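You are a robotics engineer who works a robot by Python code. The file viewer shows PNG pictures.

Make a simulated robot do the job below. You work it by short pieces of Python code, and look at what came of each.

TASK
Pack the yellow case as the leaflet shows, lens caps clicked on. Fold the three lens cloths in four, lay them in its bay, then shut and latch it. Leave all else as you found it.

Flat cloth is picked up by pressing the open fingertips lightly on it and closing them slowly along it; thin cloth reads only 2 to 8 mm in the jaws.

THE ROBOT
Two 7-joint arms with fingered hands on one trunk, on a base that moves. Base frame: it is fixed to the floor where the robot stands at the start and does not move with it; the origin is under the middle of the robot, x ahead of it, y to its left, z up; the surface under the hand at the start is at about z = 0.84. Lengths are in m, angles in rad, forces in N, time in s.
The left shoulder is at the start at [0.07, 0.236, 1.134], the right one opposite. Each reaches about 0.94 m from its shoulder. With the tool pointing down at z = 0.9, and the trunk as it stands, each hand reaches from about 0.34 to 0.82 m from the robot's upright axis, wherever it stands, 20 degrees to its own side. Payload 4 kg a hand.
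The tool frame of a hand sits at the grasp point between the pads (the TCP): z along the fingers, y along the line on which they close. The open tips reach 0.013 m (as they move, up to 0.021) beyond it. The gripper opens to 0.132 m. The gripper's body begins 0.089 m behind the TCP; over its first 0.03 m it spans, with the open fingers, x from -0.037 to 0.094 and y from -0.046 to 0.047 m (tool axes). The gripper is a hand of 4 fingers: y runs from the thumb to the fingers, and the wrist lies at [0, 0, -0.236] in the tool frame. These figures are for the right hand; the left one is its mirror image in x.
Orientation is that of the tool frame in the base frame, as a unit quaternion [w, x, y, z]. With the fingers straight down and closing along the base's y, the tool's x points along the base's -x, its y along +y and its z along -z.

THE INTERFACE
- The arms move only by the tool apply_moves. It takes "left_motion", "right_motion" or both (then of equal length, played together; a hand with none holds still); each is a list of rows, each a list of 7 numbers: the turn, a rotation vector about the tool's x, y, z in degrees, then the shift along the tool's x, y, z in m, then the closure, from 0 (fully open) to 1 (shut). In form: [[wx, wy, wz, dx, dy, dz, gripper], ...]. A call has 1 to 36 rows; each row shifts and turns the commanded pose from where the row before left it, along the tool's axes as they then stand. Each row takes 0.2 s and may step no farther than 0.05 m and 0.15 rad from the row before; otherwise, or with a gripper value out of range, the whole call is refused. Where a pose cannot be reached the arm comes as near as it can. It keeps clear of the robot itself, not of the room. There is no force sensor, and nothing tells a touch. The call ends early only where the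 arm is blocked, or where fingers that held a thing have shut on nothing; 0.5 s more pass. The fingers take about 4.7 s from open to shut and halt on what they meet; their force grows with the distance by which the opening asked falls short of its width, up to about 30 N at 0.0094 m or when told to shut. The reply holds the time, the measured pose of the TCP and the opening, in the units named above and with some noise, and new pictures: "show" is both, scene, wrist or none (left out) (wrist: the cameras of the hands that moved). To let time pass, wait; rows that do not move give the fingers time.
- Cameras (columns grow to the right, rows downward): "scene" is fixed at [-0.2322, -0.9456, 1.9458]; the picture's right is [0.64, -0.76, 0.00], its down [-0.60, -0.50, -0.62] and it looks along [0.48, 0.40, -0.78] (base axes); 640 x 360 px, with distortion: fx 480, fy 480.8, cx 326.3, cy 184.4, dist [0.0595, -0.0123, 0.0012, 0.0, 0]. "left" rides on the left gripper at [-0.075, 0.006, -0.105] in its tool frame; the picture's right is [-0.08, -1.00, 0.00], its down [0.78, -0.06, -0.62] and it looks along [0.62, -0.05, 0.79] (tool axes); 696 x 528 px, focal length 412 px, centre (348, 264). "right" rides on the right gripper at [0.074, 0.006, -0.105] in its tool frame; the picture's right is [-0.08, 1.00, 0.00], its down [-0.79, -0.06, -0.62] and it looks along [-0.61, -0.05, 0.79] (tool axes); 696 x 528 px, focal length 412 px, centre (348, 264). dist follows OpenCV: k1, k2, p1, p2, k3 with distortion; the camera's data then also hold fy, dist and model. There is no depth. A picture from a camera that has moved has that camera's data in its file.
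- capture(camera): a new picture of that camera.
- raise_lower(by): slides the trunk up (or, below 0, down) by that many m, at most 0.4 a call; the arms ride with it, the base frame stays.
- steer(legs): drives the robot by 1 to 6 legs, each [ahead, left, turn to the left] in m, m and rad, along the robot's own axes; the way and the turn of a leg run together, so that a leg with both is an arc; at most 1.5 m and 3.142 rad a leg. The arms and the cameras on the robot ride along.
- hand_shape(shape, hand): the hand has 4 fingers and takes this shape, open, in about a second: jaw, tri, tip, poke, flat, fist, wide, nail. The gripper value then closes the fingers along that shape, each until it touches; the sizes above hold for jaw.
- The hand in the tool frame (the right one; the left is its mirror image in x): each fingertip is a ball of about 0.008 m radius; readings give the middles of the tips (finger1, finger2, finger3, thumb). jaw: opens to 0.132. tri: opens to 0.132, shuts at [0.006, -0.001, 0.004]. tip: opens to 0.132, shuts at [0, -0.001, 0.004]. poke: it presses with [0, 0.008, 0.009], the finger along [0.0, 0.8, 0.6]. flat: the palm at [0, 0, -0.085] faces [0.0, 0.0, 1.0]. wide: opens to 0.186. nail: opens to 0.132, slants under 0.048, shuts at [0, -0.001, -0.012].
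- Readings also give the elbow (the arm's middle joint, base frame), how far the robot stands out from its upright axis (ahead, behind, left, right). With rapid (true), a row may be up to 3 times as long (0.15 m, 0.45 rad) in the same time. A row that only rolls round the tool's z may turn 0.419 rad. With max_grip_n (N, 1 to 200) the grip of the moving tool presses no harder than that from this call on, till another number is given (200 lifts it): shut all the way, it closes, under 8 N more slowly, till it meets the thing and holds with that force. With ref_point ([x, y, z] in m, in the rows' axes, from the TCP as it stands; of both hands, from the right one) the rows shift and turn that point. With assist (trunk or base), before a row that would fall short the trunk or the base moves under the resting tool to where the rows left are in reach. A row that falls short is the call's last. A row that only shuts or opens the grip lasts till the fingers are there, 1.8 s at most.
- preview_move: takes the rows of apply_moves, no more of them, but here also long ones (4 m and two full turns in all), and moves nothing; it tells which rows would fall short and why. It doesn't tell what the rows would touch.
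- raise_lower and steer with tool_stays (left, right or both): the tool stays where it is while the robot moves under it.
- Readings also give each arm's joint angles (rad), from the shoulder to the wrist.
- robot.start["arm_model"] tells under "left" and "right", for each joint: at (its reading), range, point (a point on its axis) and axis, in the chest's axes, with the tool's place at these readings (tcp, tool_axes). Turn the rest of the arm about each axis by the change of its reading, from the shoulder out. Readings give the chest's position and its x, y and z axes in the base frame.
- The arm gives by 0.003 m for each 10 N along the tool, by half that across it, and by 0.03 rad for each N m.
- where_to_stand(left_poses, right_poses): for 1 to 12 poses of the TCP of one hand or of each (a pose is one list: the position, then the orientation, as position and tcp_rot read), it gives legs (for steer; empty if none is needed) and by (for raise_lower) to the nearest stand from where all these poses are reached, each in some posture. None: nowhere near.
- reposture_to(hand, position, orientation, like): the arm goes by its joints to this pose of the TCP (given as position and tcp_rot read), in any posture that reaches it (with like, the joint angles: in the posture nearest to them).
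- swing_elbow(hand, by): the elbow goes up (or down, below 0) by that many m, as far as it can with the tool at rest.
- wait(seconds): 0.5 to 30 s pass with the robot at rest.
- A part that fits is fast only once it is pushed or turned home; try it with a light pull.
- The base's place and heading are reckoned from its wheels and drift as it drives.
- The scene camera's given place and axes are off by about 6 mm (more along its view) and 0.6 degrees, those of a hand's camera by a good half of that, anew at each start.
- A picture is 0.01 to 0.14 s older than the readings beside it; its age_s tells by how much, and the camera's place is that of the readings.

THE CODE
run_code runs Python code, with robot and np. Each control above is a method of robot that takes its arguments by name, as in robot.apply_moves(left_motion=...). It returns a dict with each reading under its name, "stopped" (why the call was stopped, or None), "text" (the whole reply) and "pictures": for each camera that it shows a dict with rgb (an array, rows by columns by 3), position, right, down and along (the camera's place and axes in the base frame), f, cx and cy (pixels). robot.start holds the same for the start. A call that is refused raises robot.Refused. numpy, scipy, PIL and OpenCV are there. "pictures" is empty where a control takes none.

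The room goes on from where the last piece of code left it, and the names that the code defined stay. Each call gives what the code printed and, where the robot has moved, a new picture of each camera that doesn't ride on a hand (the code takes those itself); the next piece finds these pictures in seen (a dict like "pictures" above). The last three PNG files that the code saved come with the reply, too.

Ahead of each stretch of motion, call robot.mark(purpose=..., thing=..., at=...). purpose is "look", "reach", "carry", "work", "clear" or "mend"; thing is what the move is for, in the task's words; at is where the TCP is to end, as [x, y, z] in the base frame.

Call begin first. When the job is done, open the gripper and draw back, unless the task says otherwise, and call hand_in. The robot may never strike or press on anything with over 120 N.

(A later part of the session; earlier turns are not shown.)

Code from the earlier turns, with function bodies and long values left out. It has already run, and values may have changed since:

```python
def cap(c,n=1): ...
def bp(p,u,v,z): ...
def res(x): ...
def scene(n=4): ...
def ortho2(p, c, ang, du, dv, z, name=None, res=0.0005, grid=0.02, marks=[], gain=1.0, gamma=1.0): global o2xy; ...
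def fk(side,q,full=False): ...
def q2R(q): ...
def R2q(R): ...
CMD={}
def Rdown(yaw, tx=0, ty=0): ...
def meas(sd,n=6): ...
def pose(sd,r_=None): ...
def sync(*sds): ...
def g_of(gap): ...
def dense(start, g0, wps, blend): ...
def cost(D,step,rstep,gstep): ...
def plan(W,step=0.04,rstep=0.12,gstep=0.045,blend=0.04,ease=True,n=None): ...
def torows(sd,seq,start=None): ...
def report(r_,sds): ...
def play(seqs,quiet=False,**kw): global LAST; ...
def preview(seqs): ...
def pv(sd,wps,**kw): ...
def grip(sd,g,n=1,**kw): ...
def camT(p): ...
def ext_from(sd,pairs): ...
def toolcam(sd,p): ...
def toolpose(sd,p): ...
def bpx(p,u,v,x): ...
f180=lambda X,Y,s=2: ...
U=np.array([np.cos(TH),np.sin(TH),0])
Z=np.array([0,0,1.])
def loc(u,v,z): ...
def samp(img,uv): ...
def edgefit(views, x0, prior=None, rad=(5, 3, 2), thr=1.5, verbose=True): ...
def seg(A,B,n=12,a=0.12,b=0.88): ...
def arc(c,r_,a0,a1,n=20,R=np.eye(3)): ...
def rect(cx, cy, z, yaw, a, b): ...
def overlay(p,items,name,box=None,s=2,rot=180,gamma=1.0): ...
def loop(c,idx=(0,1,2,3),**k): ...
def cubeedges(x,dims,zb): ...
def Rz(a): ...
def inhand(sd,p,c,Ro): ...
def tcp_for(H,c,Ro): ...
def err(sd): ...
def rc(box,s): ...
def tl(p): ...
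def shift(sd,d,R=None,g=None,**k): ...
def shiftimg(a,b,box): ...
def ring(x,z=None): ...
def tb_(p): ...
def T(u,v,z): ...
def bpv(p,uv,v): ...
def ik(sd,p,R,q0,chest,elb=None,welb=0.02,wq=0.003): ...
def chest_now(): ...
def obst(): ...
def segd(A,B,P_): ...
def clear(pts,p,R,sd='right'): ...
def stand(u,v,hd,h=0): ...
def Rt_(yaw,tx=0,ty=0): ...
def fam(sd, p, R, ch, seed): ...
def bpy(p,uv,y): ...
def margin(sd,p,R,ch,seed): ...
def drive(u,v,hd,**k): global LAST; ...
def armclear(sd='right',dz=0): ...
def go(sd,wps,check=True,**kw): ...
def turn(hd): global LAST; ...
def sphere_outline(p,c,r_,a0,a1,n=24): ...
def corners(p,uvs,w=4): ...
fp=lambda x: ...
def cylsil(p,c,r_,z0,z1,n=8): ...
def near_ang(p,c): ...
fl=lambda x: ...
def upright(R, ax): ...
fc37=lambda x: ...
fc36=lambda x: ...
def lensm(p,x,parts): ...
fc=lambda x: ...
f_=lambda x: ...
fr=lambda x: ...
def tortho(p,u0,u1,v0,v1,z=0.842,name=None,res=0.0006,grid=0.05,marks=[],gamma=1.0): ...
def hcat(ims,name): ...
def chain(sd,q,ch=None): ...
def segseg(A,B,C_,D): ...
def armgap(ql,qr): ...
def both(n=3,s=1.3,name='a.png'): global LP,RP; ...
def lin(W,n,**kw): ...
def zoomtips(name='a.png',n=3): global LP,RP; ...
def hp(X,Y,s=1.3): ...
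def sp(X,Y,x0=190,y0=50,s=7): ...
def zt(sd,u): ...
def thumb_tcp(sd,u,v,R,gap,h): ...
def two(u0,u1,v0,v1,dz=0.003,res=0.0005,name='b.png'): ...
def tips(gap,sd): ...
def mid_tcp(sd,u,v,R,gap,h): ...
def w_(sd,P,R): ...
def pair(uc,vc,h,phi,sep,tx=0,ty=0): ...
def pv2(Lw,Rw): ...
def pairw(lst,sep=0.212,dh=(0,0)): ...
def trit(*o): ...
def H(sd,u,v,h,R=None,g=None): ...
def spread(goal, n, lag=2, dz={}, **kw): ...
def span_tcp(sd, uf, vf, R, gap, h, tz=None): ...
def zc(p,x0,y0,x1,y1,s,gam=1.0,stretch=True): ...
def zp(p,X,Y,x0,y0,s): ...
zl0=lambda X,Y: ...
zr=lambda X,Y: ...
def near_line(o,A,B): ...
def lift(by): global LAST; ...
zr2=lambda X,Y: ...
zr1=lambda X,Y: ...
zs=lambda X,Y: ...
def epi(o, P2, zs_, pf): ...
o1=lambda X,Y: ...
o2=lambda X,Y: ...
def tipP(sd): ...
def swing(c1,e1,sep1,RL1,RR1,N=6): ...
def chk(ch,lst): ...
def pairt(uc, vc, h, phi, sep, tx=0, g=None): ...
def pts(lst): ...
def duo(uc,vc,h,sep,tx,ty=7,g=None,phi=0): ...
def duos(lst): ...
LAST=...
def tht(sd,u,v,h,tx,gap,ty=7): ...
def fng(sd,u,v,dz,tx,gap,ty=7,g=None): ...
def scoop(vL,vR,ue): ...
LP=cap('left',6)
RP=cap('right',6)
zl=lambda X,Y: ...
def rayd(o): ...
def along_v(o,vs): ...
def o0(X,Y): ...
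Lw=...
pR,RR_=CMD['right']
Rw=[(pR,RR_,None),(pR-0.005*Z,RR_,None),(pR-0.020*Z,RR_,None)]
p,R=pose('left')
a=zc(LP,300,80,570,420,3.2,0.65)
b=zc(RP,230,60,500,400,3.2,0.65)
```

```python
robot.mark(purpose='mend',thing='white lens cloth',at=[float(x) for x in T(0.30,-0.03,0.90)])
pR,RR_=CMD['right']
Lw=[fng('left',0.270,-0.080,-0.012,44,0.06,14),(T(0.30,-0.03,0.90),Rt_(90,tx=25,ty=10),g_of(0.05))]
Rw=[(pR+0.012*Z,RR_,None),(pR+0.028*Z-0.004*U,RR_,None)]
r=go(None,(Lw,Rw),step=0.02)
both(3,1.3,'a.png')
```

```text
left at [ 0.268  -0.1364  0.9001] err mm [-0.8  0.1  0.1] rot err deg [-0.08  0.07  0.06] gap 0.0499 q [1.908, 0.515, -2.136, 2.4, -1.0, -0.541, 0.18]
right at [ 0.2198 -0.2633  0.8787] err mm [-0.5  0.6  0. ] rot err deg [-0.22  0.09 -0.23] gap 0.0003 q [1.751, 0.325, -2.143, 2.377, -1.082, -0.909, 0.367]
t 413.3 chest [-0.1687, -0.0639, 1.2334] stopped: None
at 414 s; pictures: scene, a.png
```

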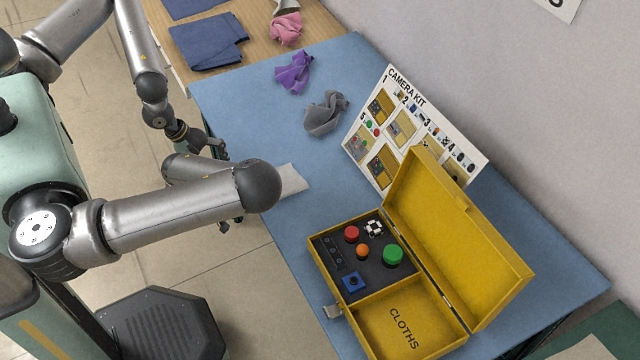

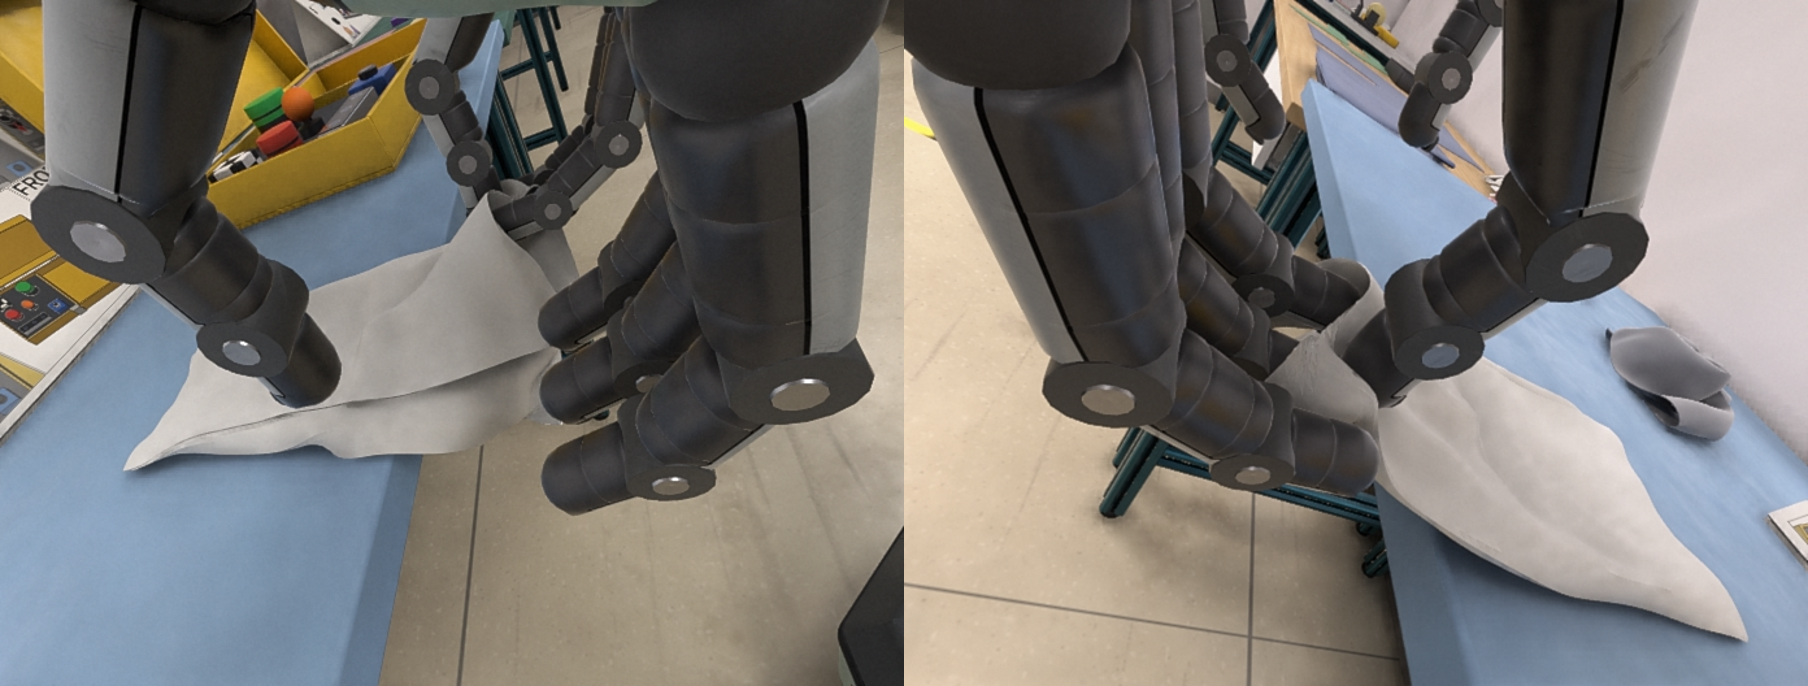

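```python
robot.mark(purpose='mend',thing='white lens cloth',at=[float(x) for x in fng('left',0.52,-0.122,0.010,22,0.05,0)[0]])
pR,RR_=CMD['right']
Lw=[fng('left',0.42,-0.085,0.075,22,0.05,2),fng('left',0.488,-0.122,0.035,22,0.05,0),fng('left',0.49,-0.122,0.0095,22,0.05,0)]
p1=T(0.303,-0.169,0.858)
Rw=[(pR,RR_,None),((pR+p1)/2,RR_,None),(p1,RR_,None)]
r=go(None,(Lw,Rw),step=0.025,quiet=True)
r=lin({'left':fng('left',0.521,-0.122,0.0095,22,0.05,0),'right':(p1+0.031*U,RR_,None)},5)
both(3,1.3,'a.png')
```

```text
left at [ 0.4671 -0.3127  0.865 ] err mm [-1.3 -0.2  0.5] rot err deg [-0.    0.1  -0.06] gap 0.0499 q [1.738, 0.003, -2.15, 1.211, -0.953, -0.016, -0.3]
right at [ 0.2491 -0.2781  0.8581] err mm [-1.2  0.2  0.1] rot err deg [-0.13  0.15 -0.26] gap 0.0003 q [1.714, 0.407, -2.178, 2.272, -0.878, -0.895, 0.086]
t 419.0 chest [-0.1684, -0.0649, 1.2324] stopped: None
at 419 s; pictures: scene, a.png
```

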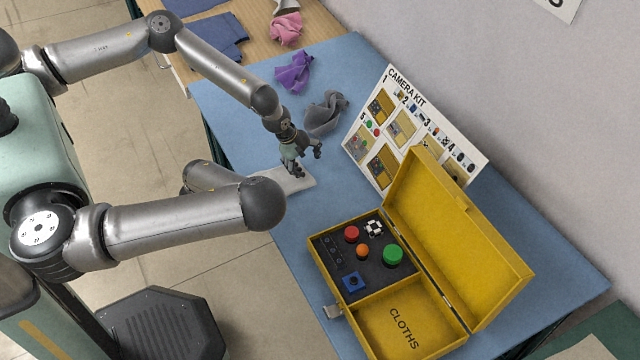

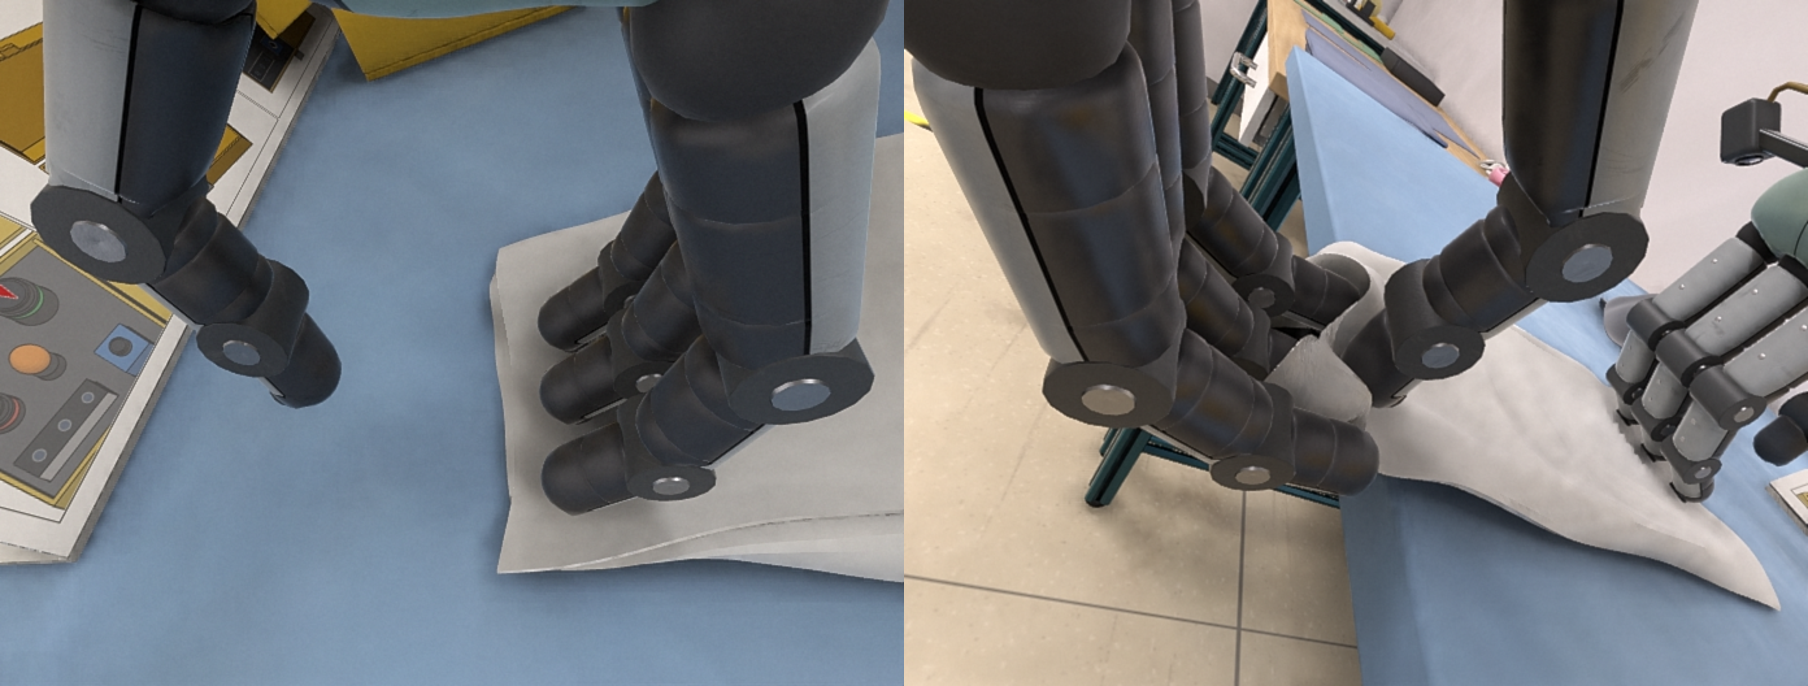

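```python
robot.mark(purpose='mend',thing='white lens cloth',at=[float(x) for x in fng('right',0.29,-0.168,-0.03,44,0.07,10)[0]])
pR,RR_=CMD['right']
r=lin({'right':(pR-0.003*Z,RR_,g_of(0.02))},3,quiet=True)
pL,RL_=CMD['left']
Lw=[(pL,RL_,None),(pL+0.03*Z-0.005*U,RL_,None),(T(0.36,-0.06,0.91),Rt_(90,tx=34,ty=10),g_of(0.06)),fng('left',0.285,-0.075,-0.025,44,0.08,10)]
Rw=[fng('right',0.292,-0.168,0.0,40,0.04,12),fng('right',0.285,-0.168,-0.012,42,0.06,10),fng('right',0.285,-0.168,-0.02,44,0.07,10),fng('right',0.285,-0.168,-0.028,44,0.08,10)]
r=go(None,(Lw,Rw),step=0.025)
both(3,1.3,'a.png')
S=scene(4); tortho(S,0.25,0.62,-0.30,0.0,0.843,'c.png',0.0005)
```

```text
left at [ 0.2682 -0.1811  0.8504] err mm [-0.8 -0.4  0.7] rot err deg [-0.3   0.06  0.16] gap 0.078 q [1.686, 0.105, -2.262, 2.278, -1.3, -1.07, 0.696]
right at [ 0.2317 -0.2731  0.8531] err mm [-0.9  1.4  0.4] rot err deg [-0.37  0.12 -0.07] gap 0.0792 q [1.7, 0.091, -2.269, 2.285, -1.306, -1.061, 0.721]
t 425.0 chest [-0.1685, -0.064, 1.2323] stopped: None
at 425 s; pictures: scene, a.png, c.png
```

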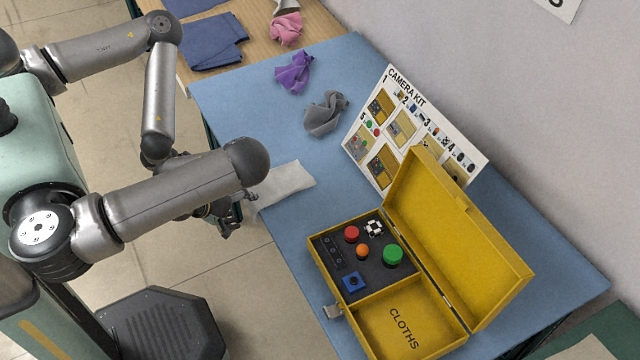

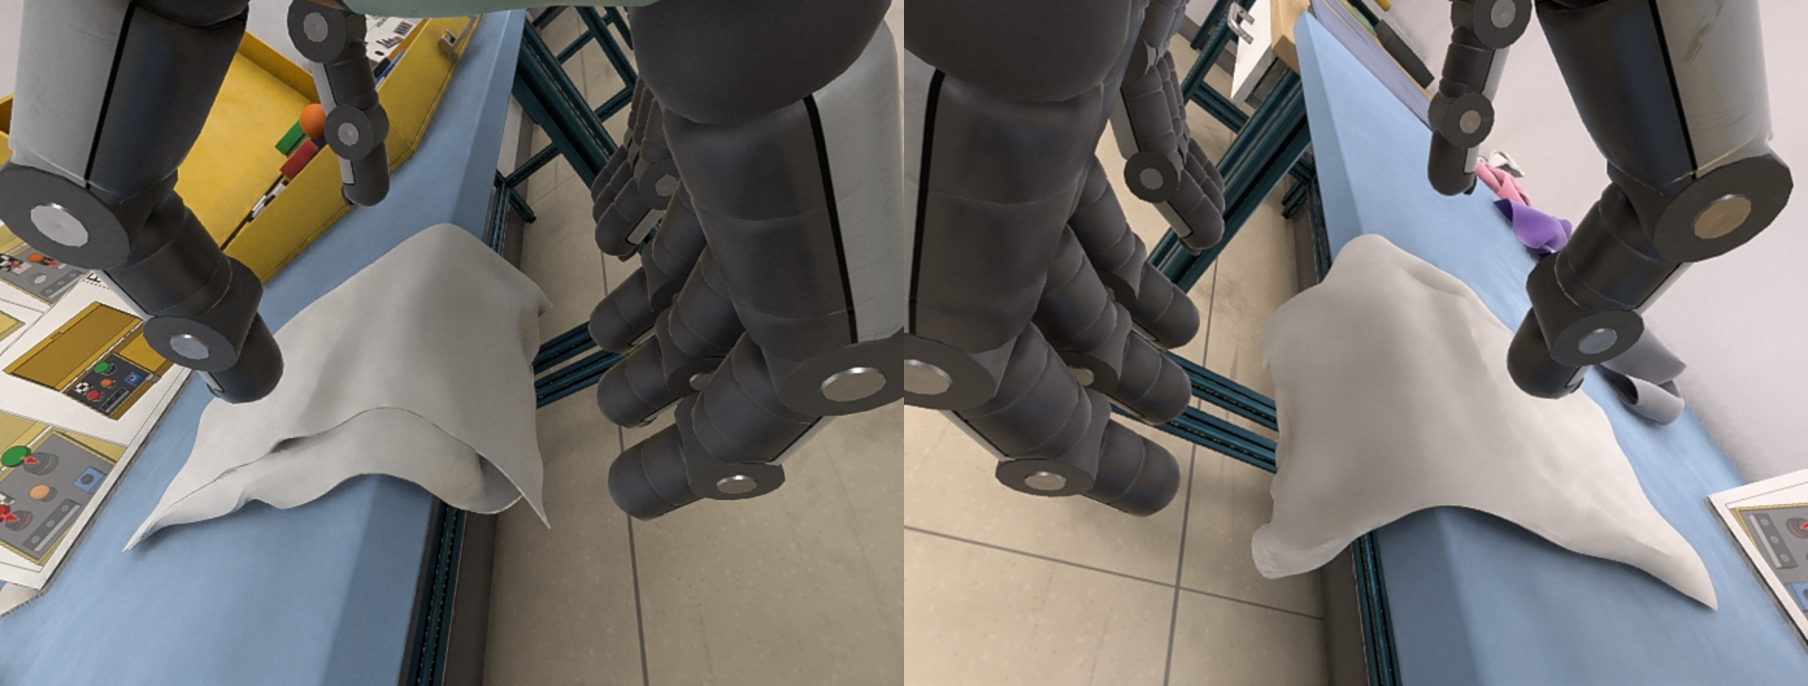

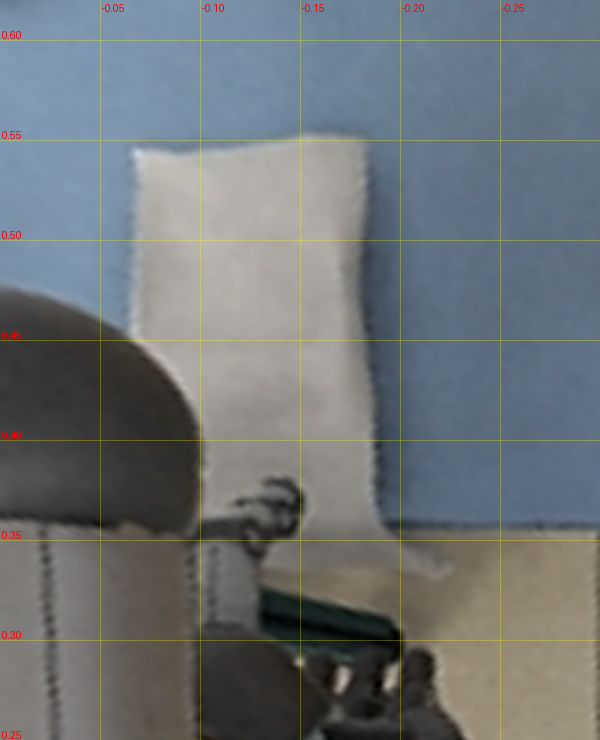

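```python
print('left corner',trit(hp(549,528),hp(1258,340)))
print(along_v(hp(549,528),[-0.06,-0.07,-0.08,-0.09]))
print(along_v(hp(520,497),[-0.06,-0.07,-0.08,-0.09]))
print(along_v(hp(490,513),[-0.06,-0.07,-0.08,-0.09]))
print('right corner',trit(hp(1262,572),hp(550,305)))
print(along_v(hp(1262,575),[-0.19,-0.18,-0.17,-0.16]))
a=zc(LP,260,150,480,440,3.6,0.8); b=zc(RP,230,150,450,460,3.4,0.8); hcat([a,b],'a.png')
```

```text
left corner (array([ 0.3423, -0.0743,  0.7744]), array([0.0006, 0.0006]))
[[0.327, -0.06, 0.795], [0.337, -0.07, 0.78], [0.348, -0.08, 0.766], [0.358, -0.09, 0.751]]
[[0.324, -0.06, 0.811], [0.334, -0.07, 0.799], [0.344, -0.08, 0.786], [0.355, -0.09, 0.774]]
[[0.336, -0.06, 0.809], [0.348, -0.07, 0.796], [0.36, -0.08, 0.784], [0.372, -0.09, 0.771]]
right corner (array([ 0.339 , -0.186 ,  0.7794]), array([0.0009, 0.0009]))
[[0.336, -0.19, 0.785], [0.349, -0.18, 0.768], [0.362, -0.17, 0.75], [0.375, -0.16, 0.732]]
at 425 s; pictures: a.png
```

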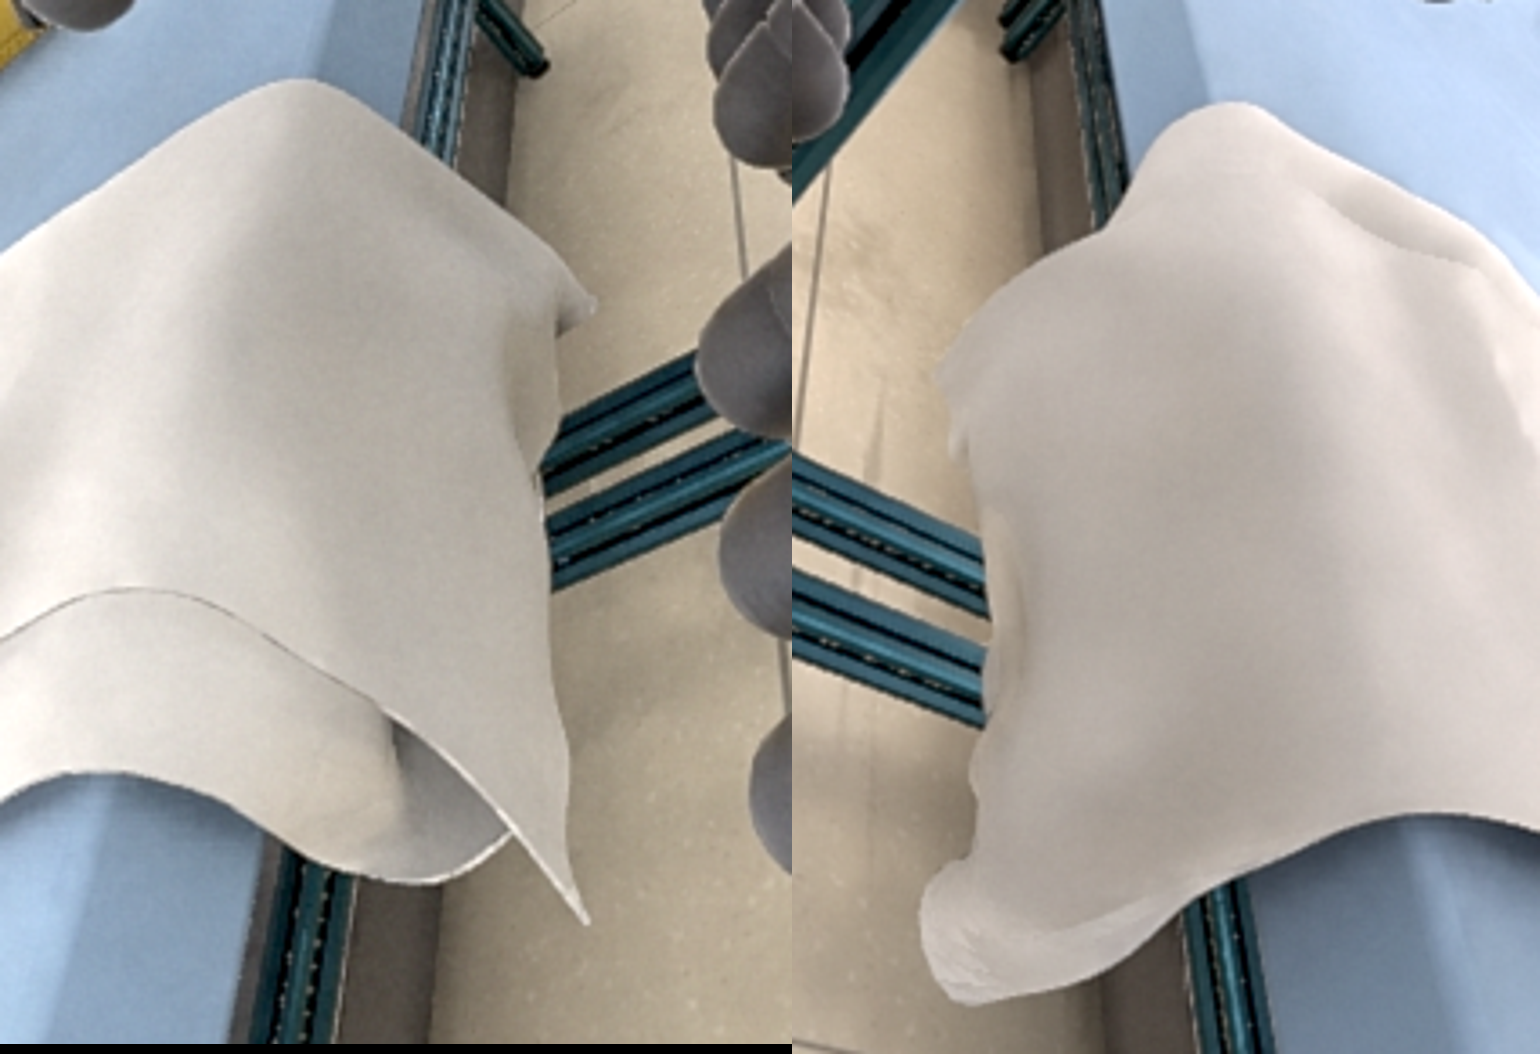

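```python
robot.mark(purpose='mend',thing='white lens cloth',at=[float(x) for x in fng('left',0.555,-0.122,0.009,18,0.05,0)[0]])
Lw=[(T(0.33,-0.07,0.905),Rt_(90,tx=34,ty=10),g_of(0.06)),fng('left',0.43,-0.10,0.06,22,0.05,2),fng('left',0.512,-0.122,0.032,18,0.05,0),fng('left',0.515,-0.122,0.009,18,0.05,0)]
r=go('left',Lw,step=0.03,quiet=True)
r=lin({'left':fng('left',0.553,-0.122,0.009,18,0.05,0)},6)
both(3,1.3,'a.png')
S=scene(4); tortho(S,0.25,0.62,-0.30,0.0,0.843,'c.png',0.0005)
```

```text
left at [ 0.4978 -0.3244  0.8626] err mm [-1.5  0.1  0.6] rot err deg [-0.36  0.1   0.05] gap 0.0502 q [1.681, -0.105, -2.192, 0.888, -0.967, 0.199, -0.454]
t 430.3 chest [-0.1688, -0.0646, 1.2341] stopped: None
at 431 s; pictures: scene, a.png, c.png
```

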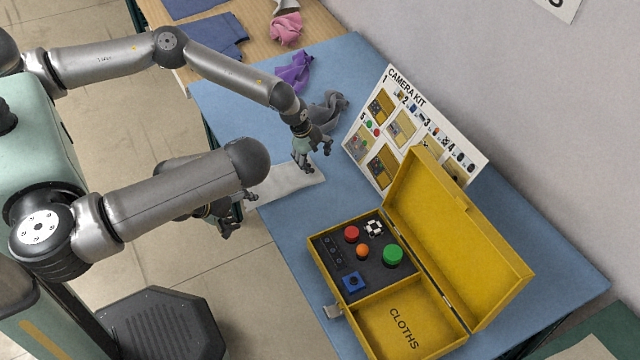

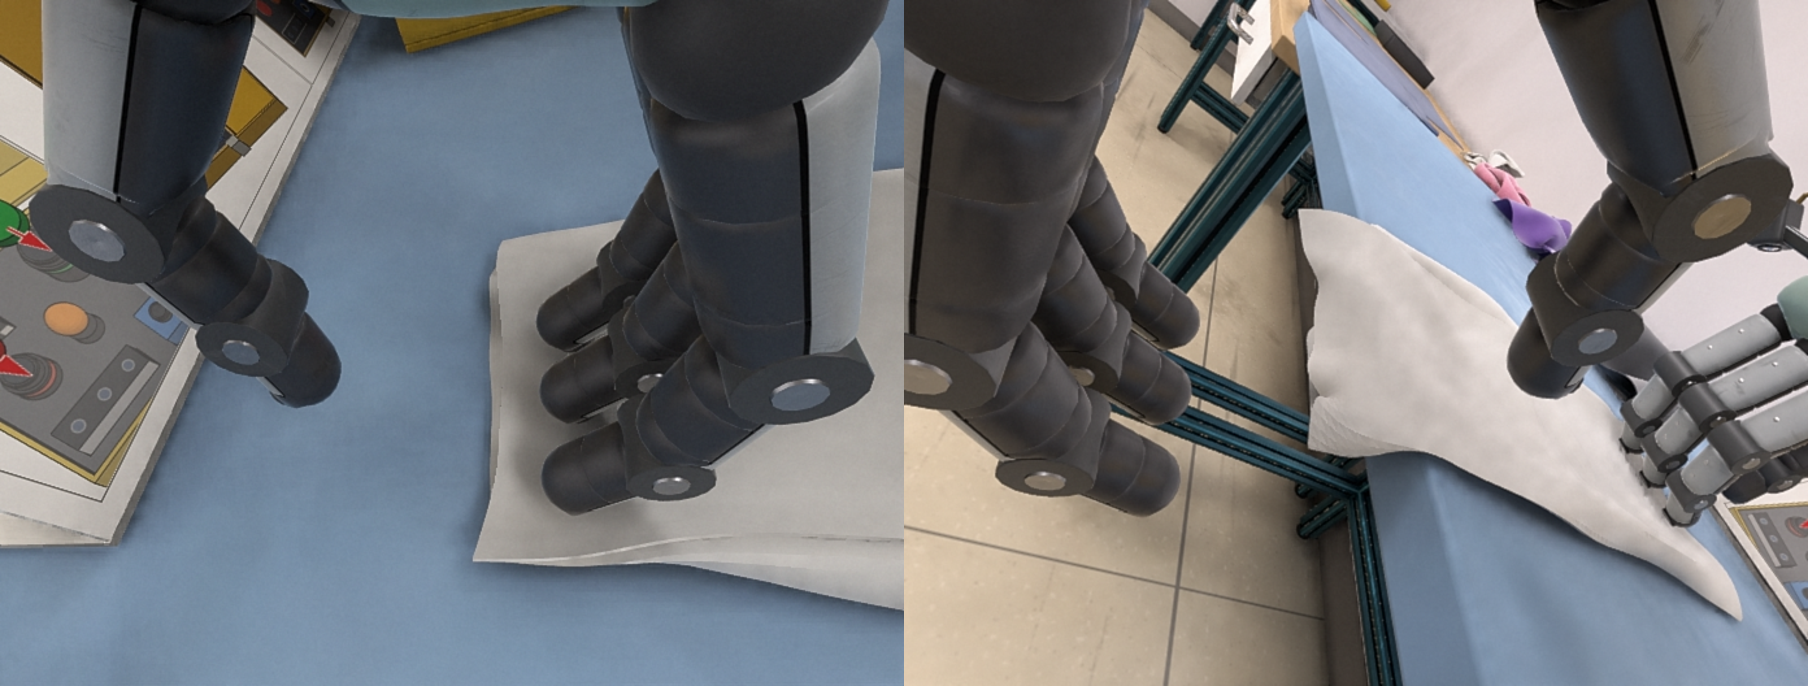

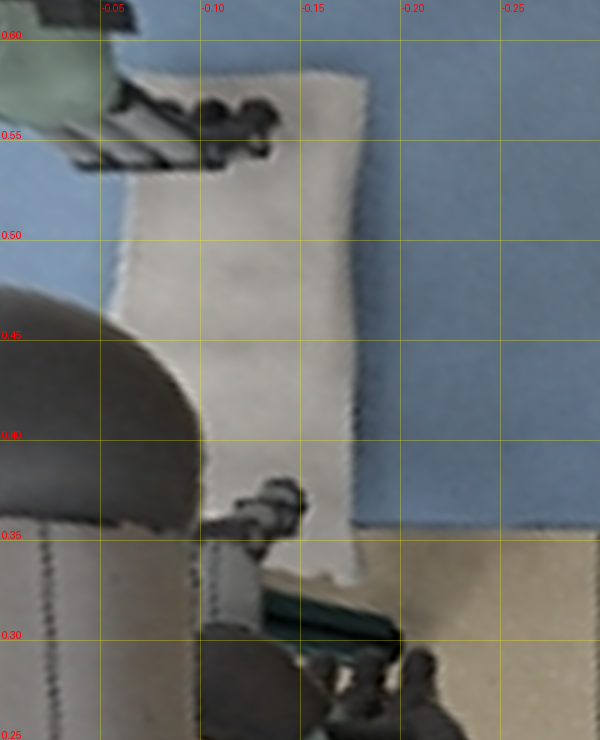

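```python
robot.mark(purpose='reach',thing='white lens cloth',at=[float(x) for x in fng('left',0.30,-0.075,-0.035,45,0.08,10)[0]])
pL,RL_=CMD['left']
Lw=[(pL+0.03*Z-0.005*U,RL_,None),(T(0.36,-0.07,0.905),Rt_(90,tx=34,ty=8),g_of(0.06)),fng('left',0.295,-0.072,0.005,43,0.075,10),fng('left',0.295,-0.072,-0.032,45,0.08,10)]
r=go('left',Lw,step=0.03)
both(3,1.3,'a.png')
```

```text
left at [ 0.2777 -0.1799  0.8427] err mm [-1.1  1.3 -0.5] rot err deg [-0.48  0.37 -0.09] gap 0.0774 q [1.681, 0.136, -2.3, 2.253, -1.185, -1.114, 0.581]
t 433.9 chest [-0.1689, -0.0639, 1.2338] stopped: None
at 434 s; pictures: scene, a.png
```

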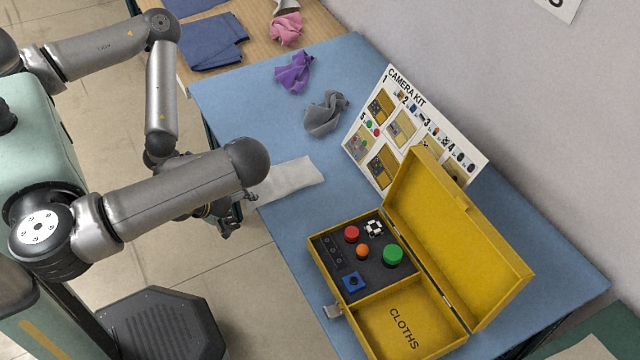

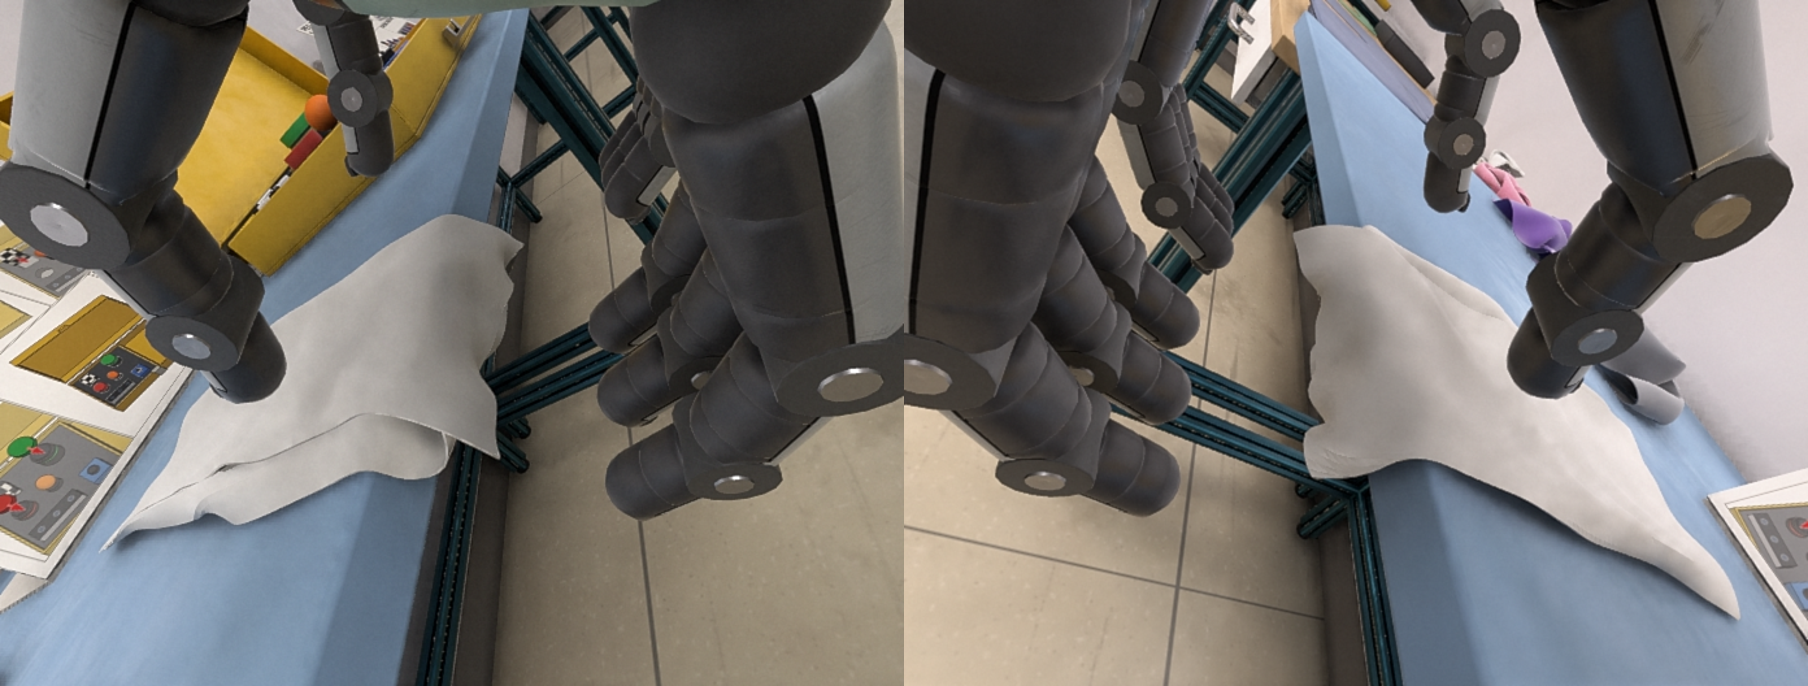

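```python
print('left upper corner',trit(hp(499,460),hp(1295,231)))
print('right corner',trit(hp(1308,472),hp(523,243)))
for nm,o in [('up',hp(499,460)),('low curl',hp(445,468)),('low top',hp(444,432)),('low edge',hp(365,473)),('upedge',hp(370,415))]:
    print(nm,along_v(o,[-0.05,-0.06,-0.07,-0.08]))
print(along_v(hp(1308,474),[-0.19,-0.18,-0.17]))
print('edge L',[np.round(tb_(bp(*hp(X,Y),0.838)),4) for X,Y in [(340,540),(318,650)]],'R',[np.round(tb_(bp(*hp(X,Y),0.844)),4) for X,Y in [(1448,520),(1478,650)]])
print('under L',[np.round(tb_(bp(*hp(X,Y),0.810)),4) for X,Y in [(422,540),(402,650)]],'R',[np.round(tb_(bp(*hp(X,Y),0.816)),4) for X,Y in [(1378,520),(1396,650)]])
a=zc(LP,240,140,440,400,4,0.8); b=zc(RP,270,140,470,400,4,0.8); hcat([a,b],'a.png')
```

```text
left upper corner (array([ 0.3276, -0.0549,  0.8209]), array([0.0012, 0.0012]))
right corner (array([ 0.3327, -0.1715,  0.8116]), array([0.0002, 0.0002]))
up [[0.322, -0.05, 0.825], [0.332, -0.06, 0.815], [0.341, -0.07, 0.805], [0.351, -0.08, 0.795]]
low curl [[0.335, -0.05, 0.83], [0.346, -0.06, 0.82], [0.358, -0.07, 0.81], [0.369, -0.08, 0.801]]
low top [[0.326, -0.05, 0.84], [0.336, -0.06, 0.831], [0.346, -0.07, 0.823], [0.356, -0.08, 0.815]]
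low edge [[0.354, -0.05, 0.839], [0.368, -0.06, 0.831], [0.382, -0.07, 0.822], [0.396, -0.08, 0.814]]
upedge [[0.336, -0.05, 0.853], [0.347, -0.06, 0.847], [0.358, -0.07, 0.84], [0.37, -0.08, 0.834]]
[[0.315, -0.19, 0.832], [0.325, -0.18, 0.82], [0.335, -0.17, 0.809]]
edge L [array([ 0.3578, -0.0335,  0.838 ]), array([ 0.3532, -0.0094,  0.838 ])] R [array([ 0.348 , -0.1989,  0.844 ]), array([ 0.3454, -0.2283,  0.844 ])]
under L [array([ 0.3627, -0.0481,  0.81  ]), array([ 0.3622, -0.0198,  0.81  ])] R [array([ 0.355 , -0.1829,  0.816 ]), array([ 0.3528, -0.2184,  0.816 ])]
at 434 s; pictures: a.png
```

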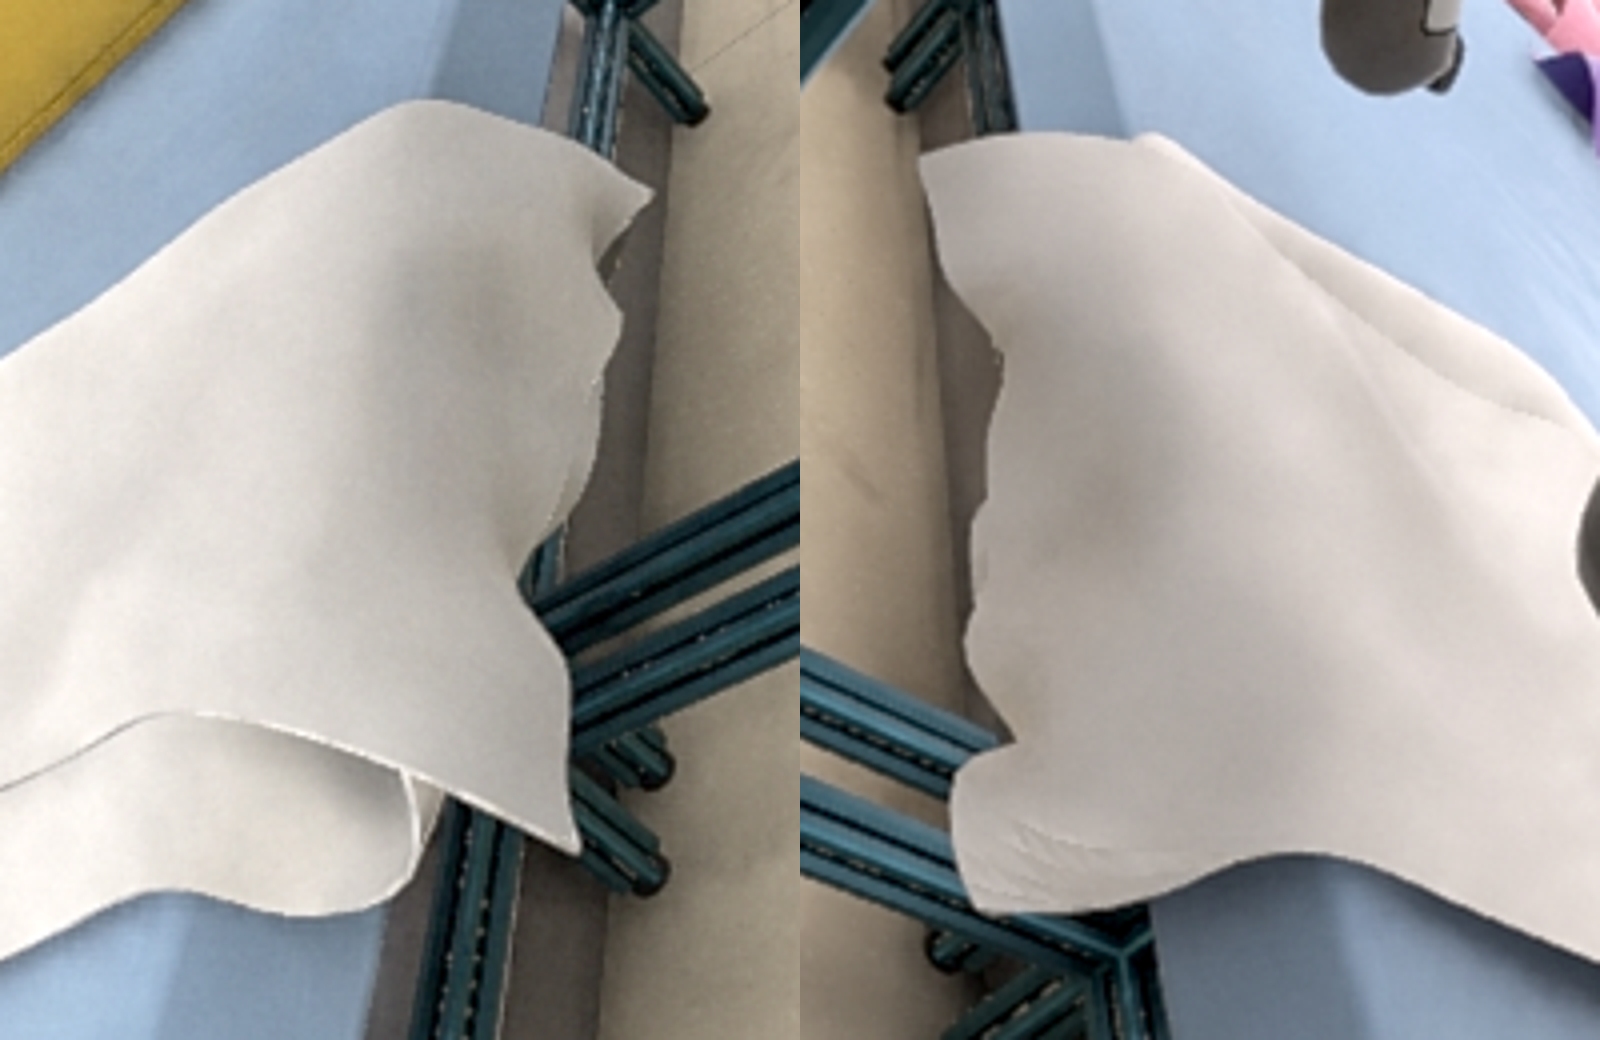

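```python
robot.mark(purpose='reach',thing='white lens cloth',at=[float(x) for x in T(0.348,-0.117,0.85)])
def sc2(sd,v,ue,ty=12):
    return [fng(sd,ue-0.045,v,-0.047,46,0.08,ty),fng(sd,ue-0.011,v,-0.047,47,0.08,ty),fng(sd,ue-0.012,v,-0.020,46,0.055,ty),fng(sd,ue-0.012,v,0.000,43,0.026,ty)]
r=go(None,(sc2('left',-0.075,0.355),sc2('right',-0.159,0.350)),step=0.012)
LP=cap('left',3);RP=cap('right',3)
a=zc(LP,230,140,530,420,3,0.7); b=zc(RP,166,140,466,420,3,0.7); hcat([a,b],'a.png')
```

```text
left at [ 0.3034 -0.1955  0.8551] err mm [-1.4  0.5 -0.7] rot err deg [-0.14  0.35 -0.11] gap 0.0244 q [1.688, 0.34, -2.222, 2.225, -0.894, -1.042, 0.129]
right at [ 0.2659 -0.2763  0.861 ] err mm [-2.   0.8 -0.8] rot err deg [-0.09  0.11 -0.37] gap 0.027 q [1.695, 0.279, -2.196, 2.229, -1.019, -1.028, 0.267]
t 438.1 chest [-0.1687, -0.0641, 1.2333] stopped: None
at 438 s; pictures: scene, a.png
```

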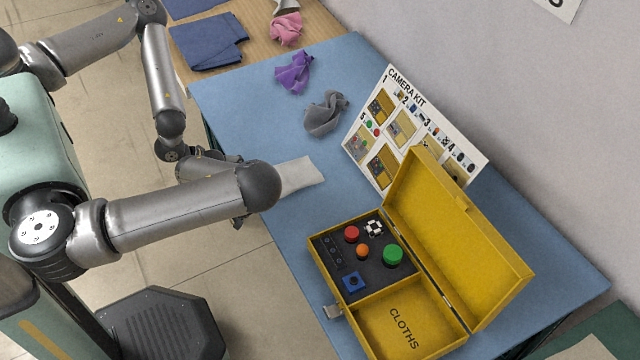

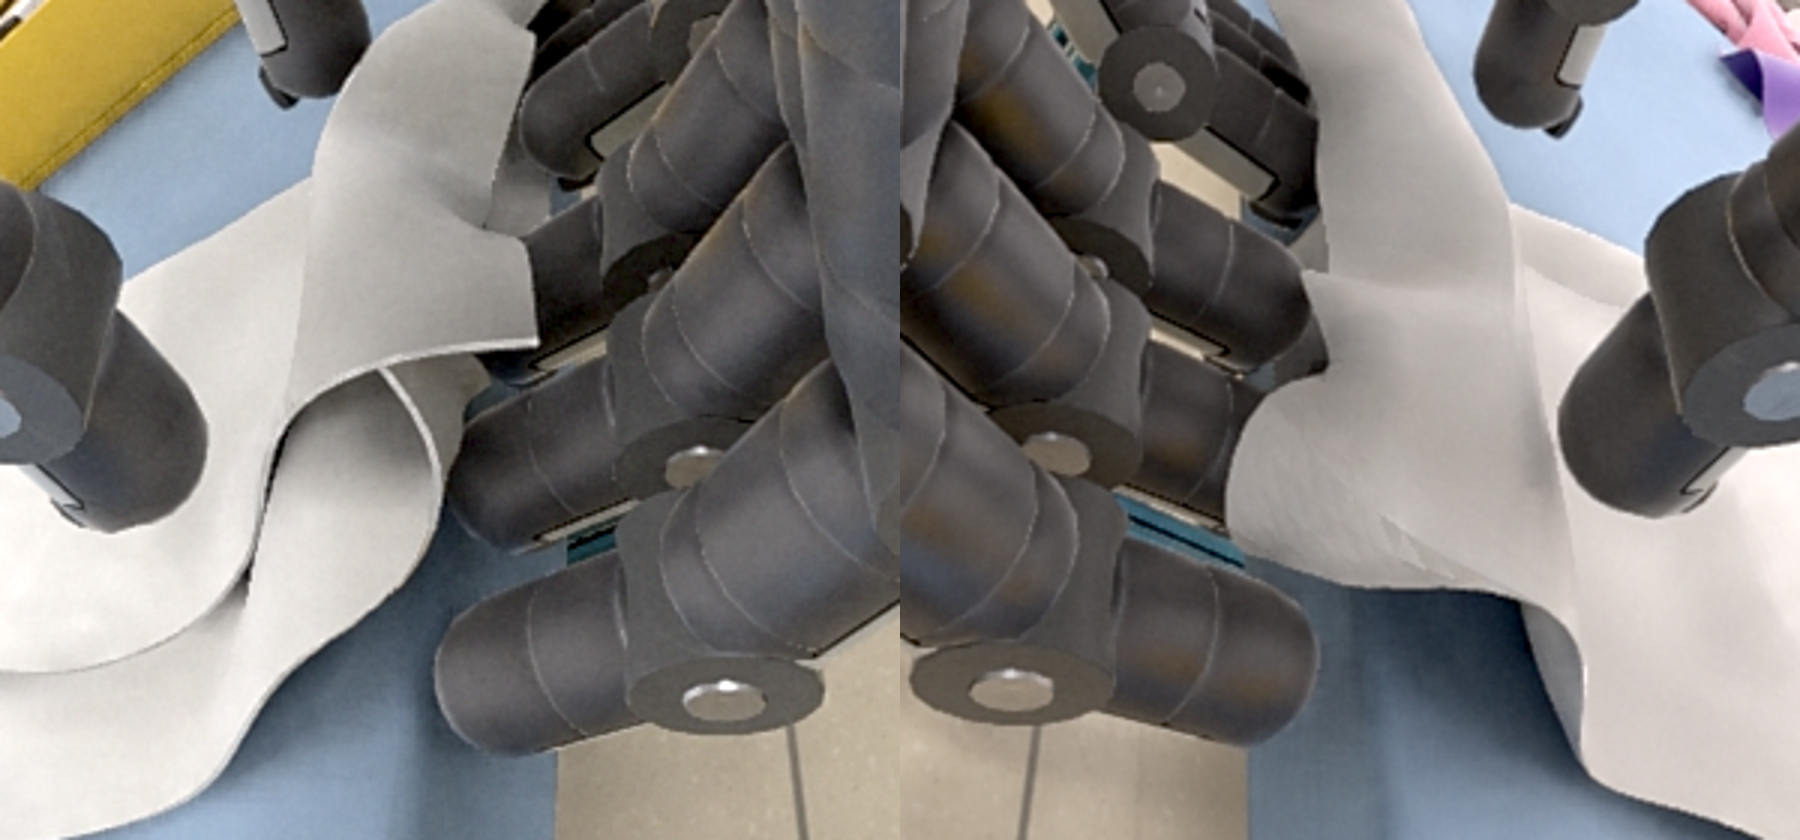

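```python
robot.mark(purpose='reach',thing='white lens cloth',at=[float(x) for x in T(0.35,-0.117,0.852)])
r=lin({'left':fng('left',0.3455,-0.075,0.005,43,0.012,12),'right':fng('right',0.340,-0.159,0.003,43,0.012,12)},3,quiet=True,max_grip_n=10)
r=lin({'left':fng('left',0.3455,-0.075,0.006,43,0.003,12,1.0),'right':fng('right',0.340,-0.159,0.004,43,0.003,12,1.0)},2,quiet=True,max_grip_n=10)
r=grip(['left','right'],1.0,2,max_grip_n=10)
LP=cap('left',3);RP=cap('right',3)
a=zc(LP,230,140,530,420,3,0.7); b=zc(RP,166,140,466,420,3,0.7); hcat([a,b],'a.png')
```

```text
left at [ 0.2966 -0.1939  0.8536] err mm [-2.3  0.7 -0.4] rot err deg [-0.14  0.35 -0.11] gap 0.0038 q [1.674, 0.33, -2.215, 2.236, -0.935, -1.058, 0.171]
right at [ 0.2603 -0.2726  0.8577] err mm [-1.9  1.4 -0.3] rot err deg [-0.15  0.2  -0.39] gap 0.0041 q [1.679, 0.264, -2.194, 2.236, -1.058, -1.045, 0.311]
t 441.5 chest [-0.1688, -0.064, 1.2333] stopped: None
at 442 s; pictures: scene, a.png
```

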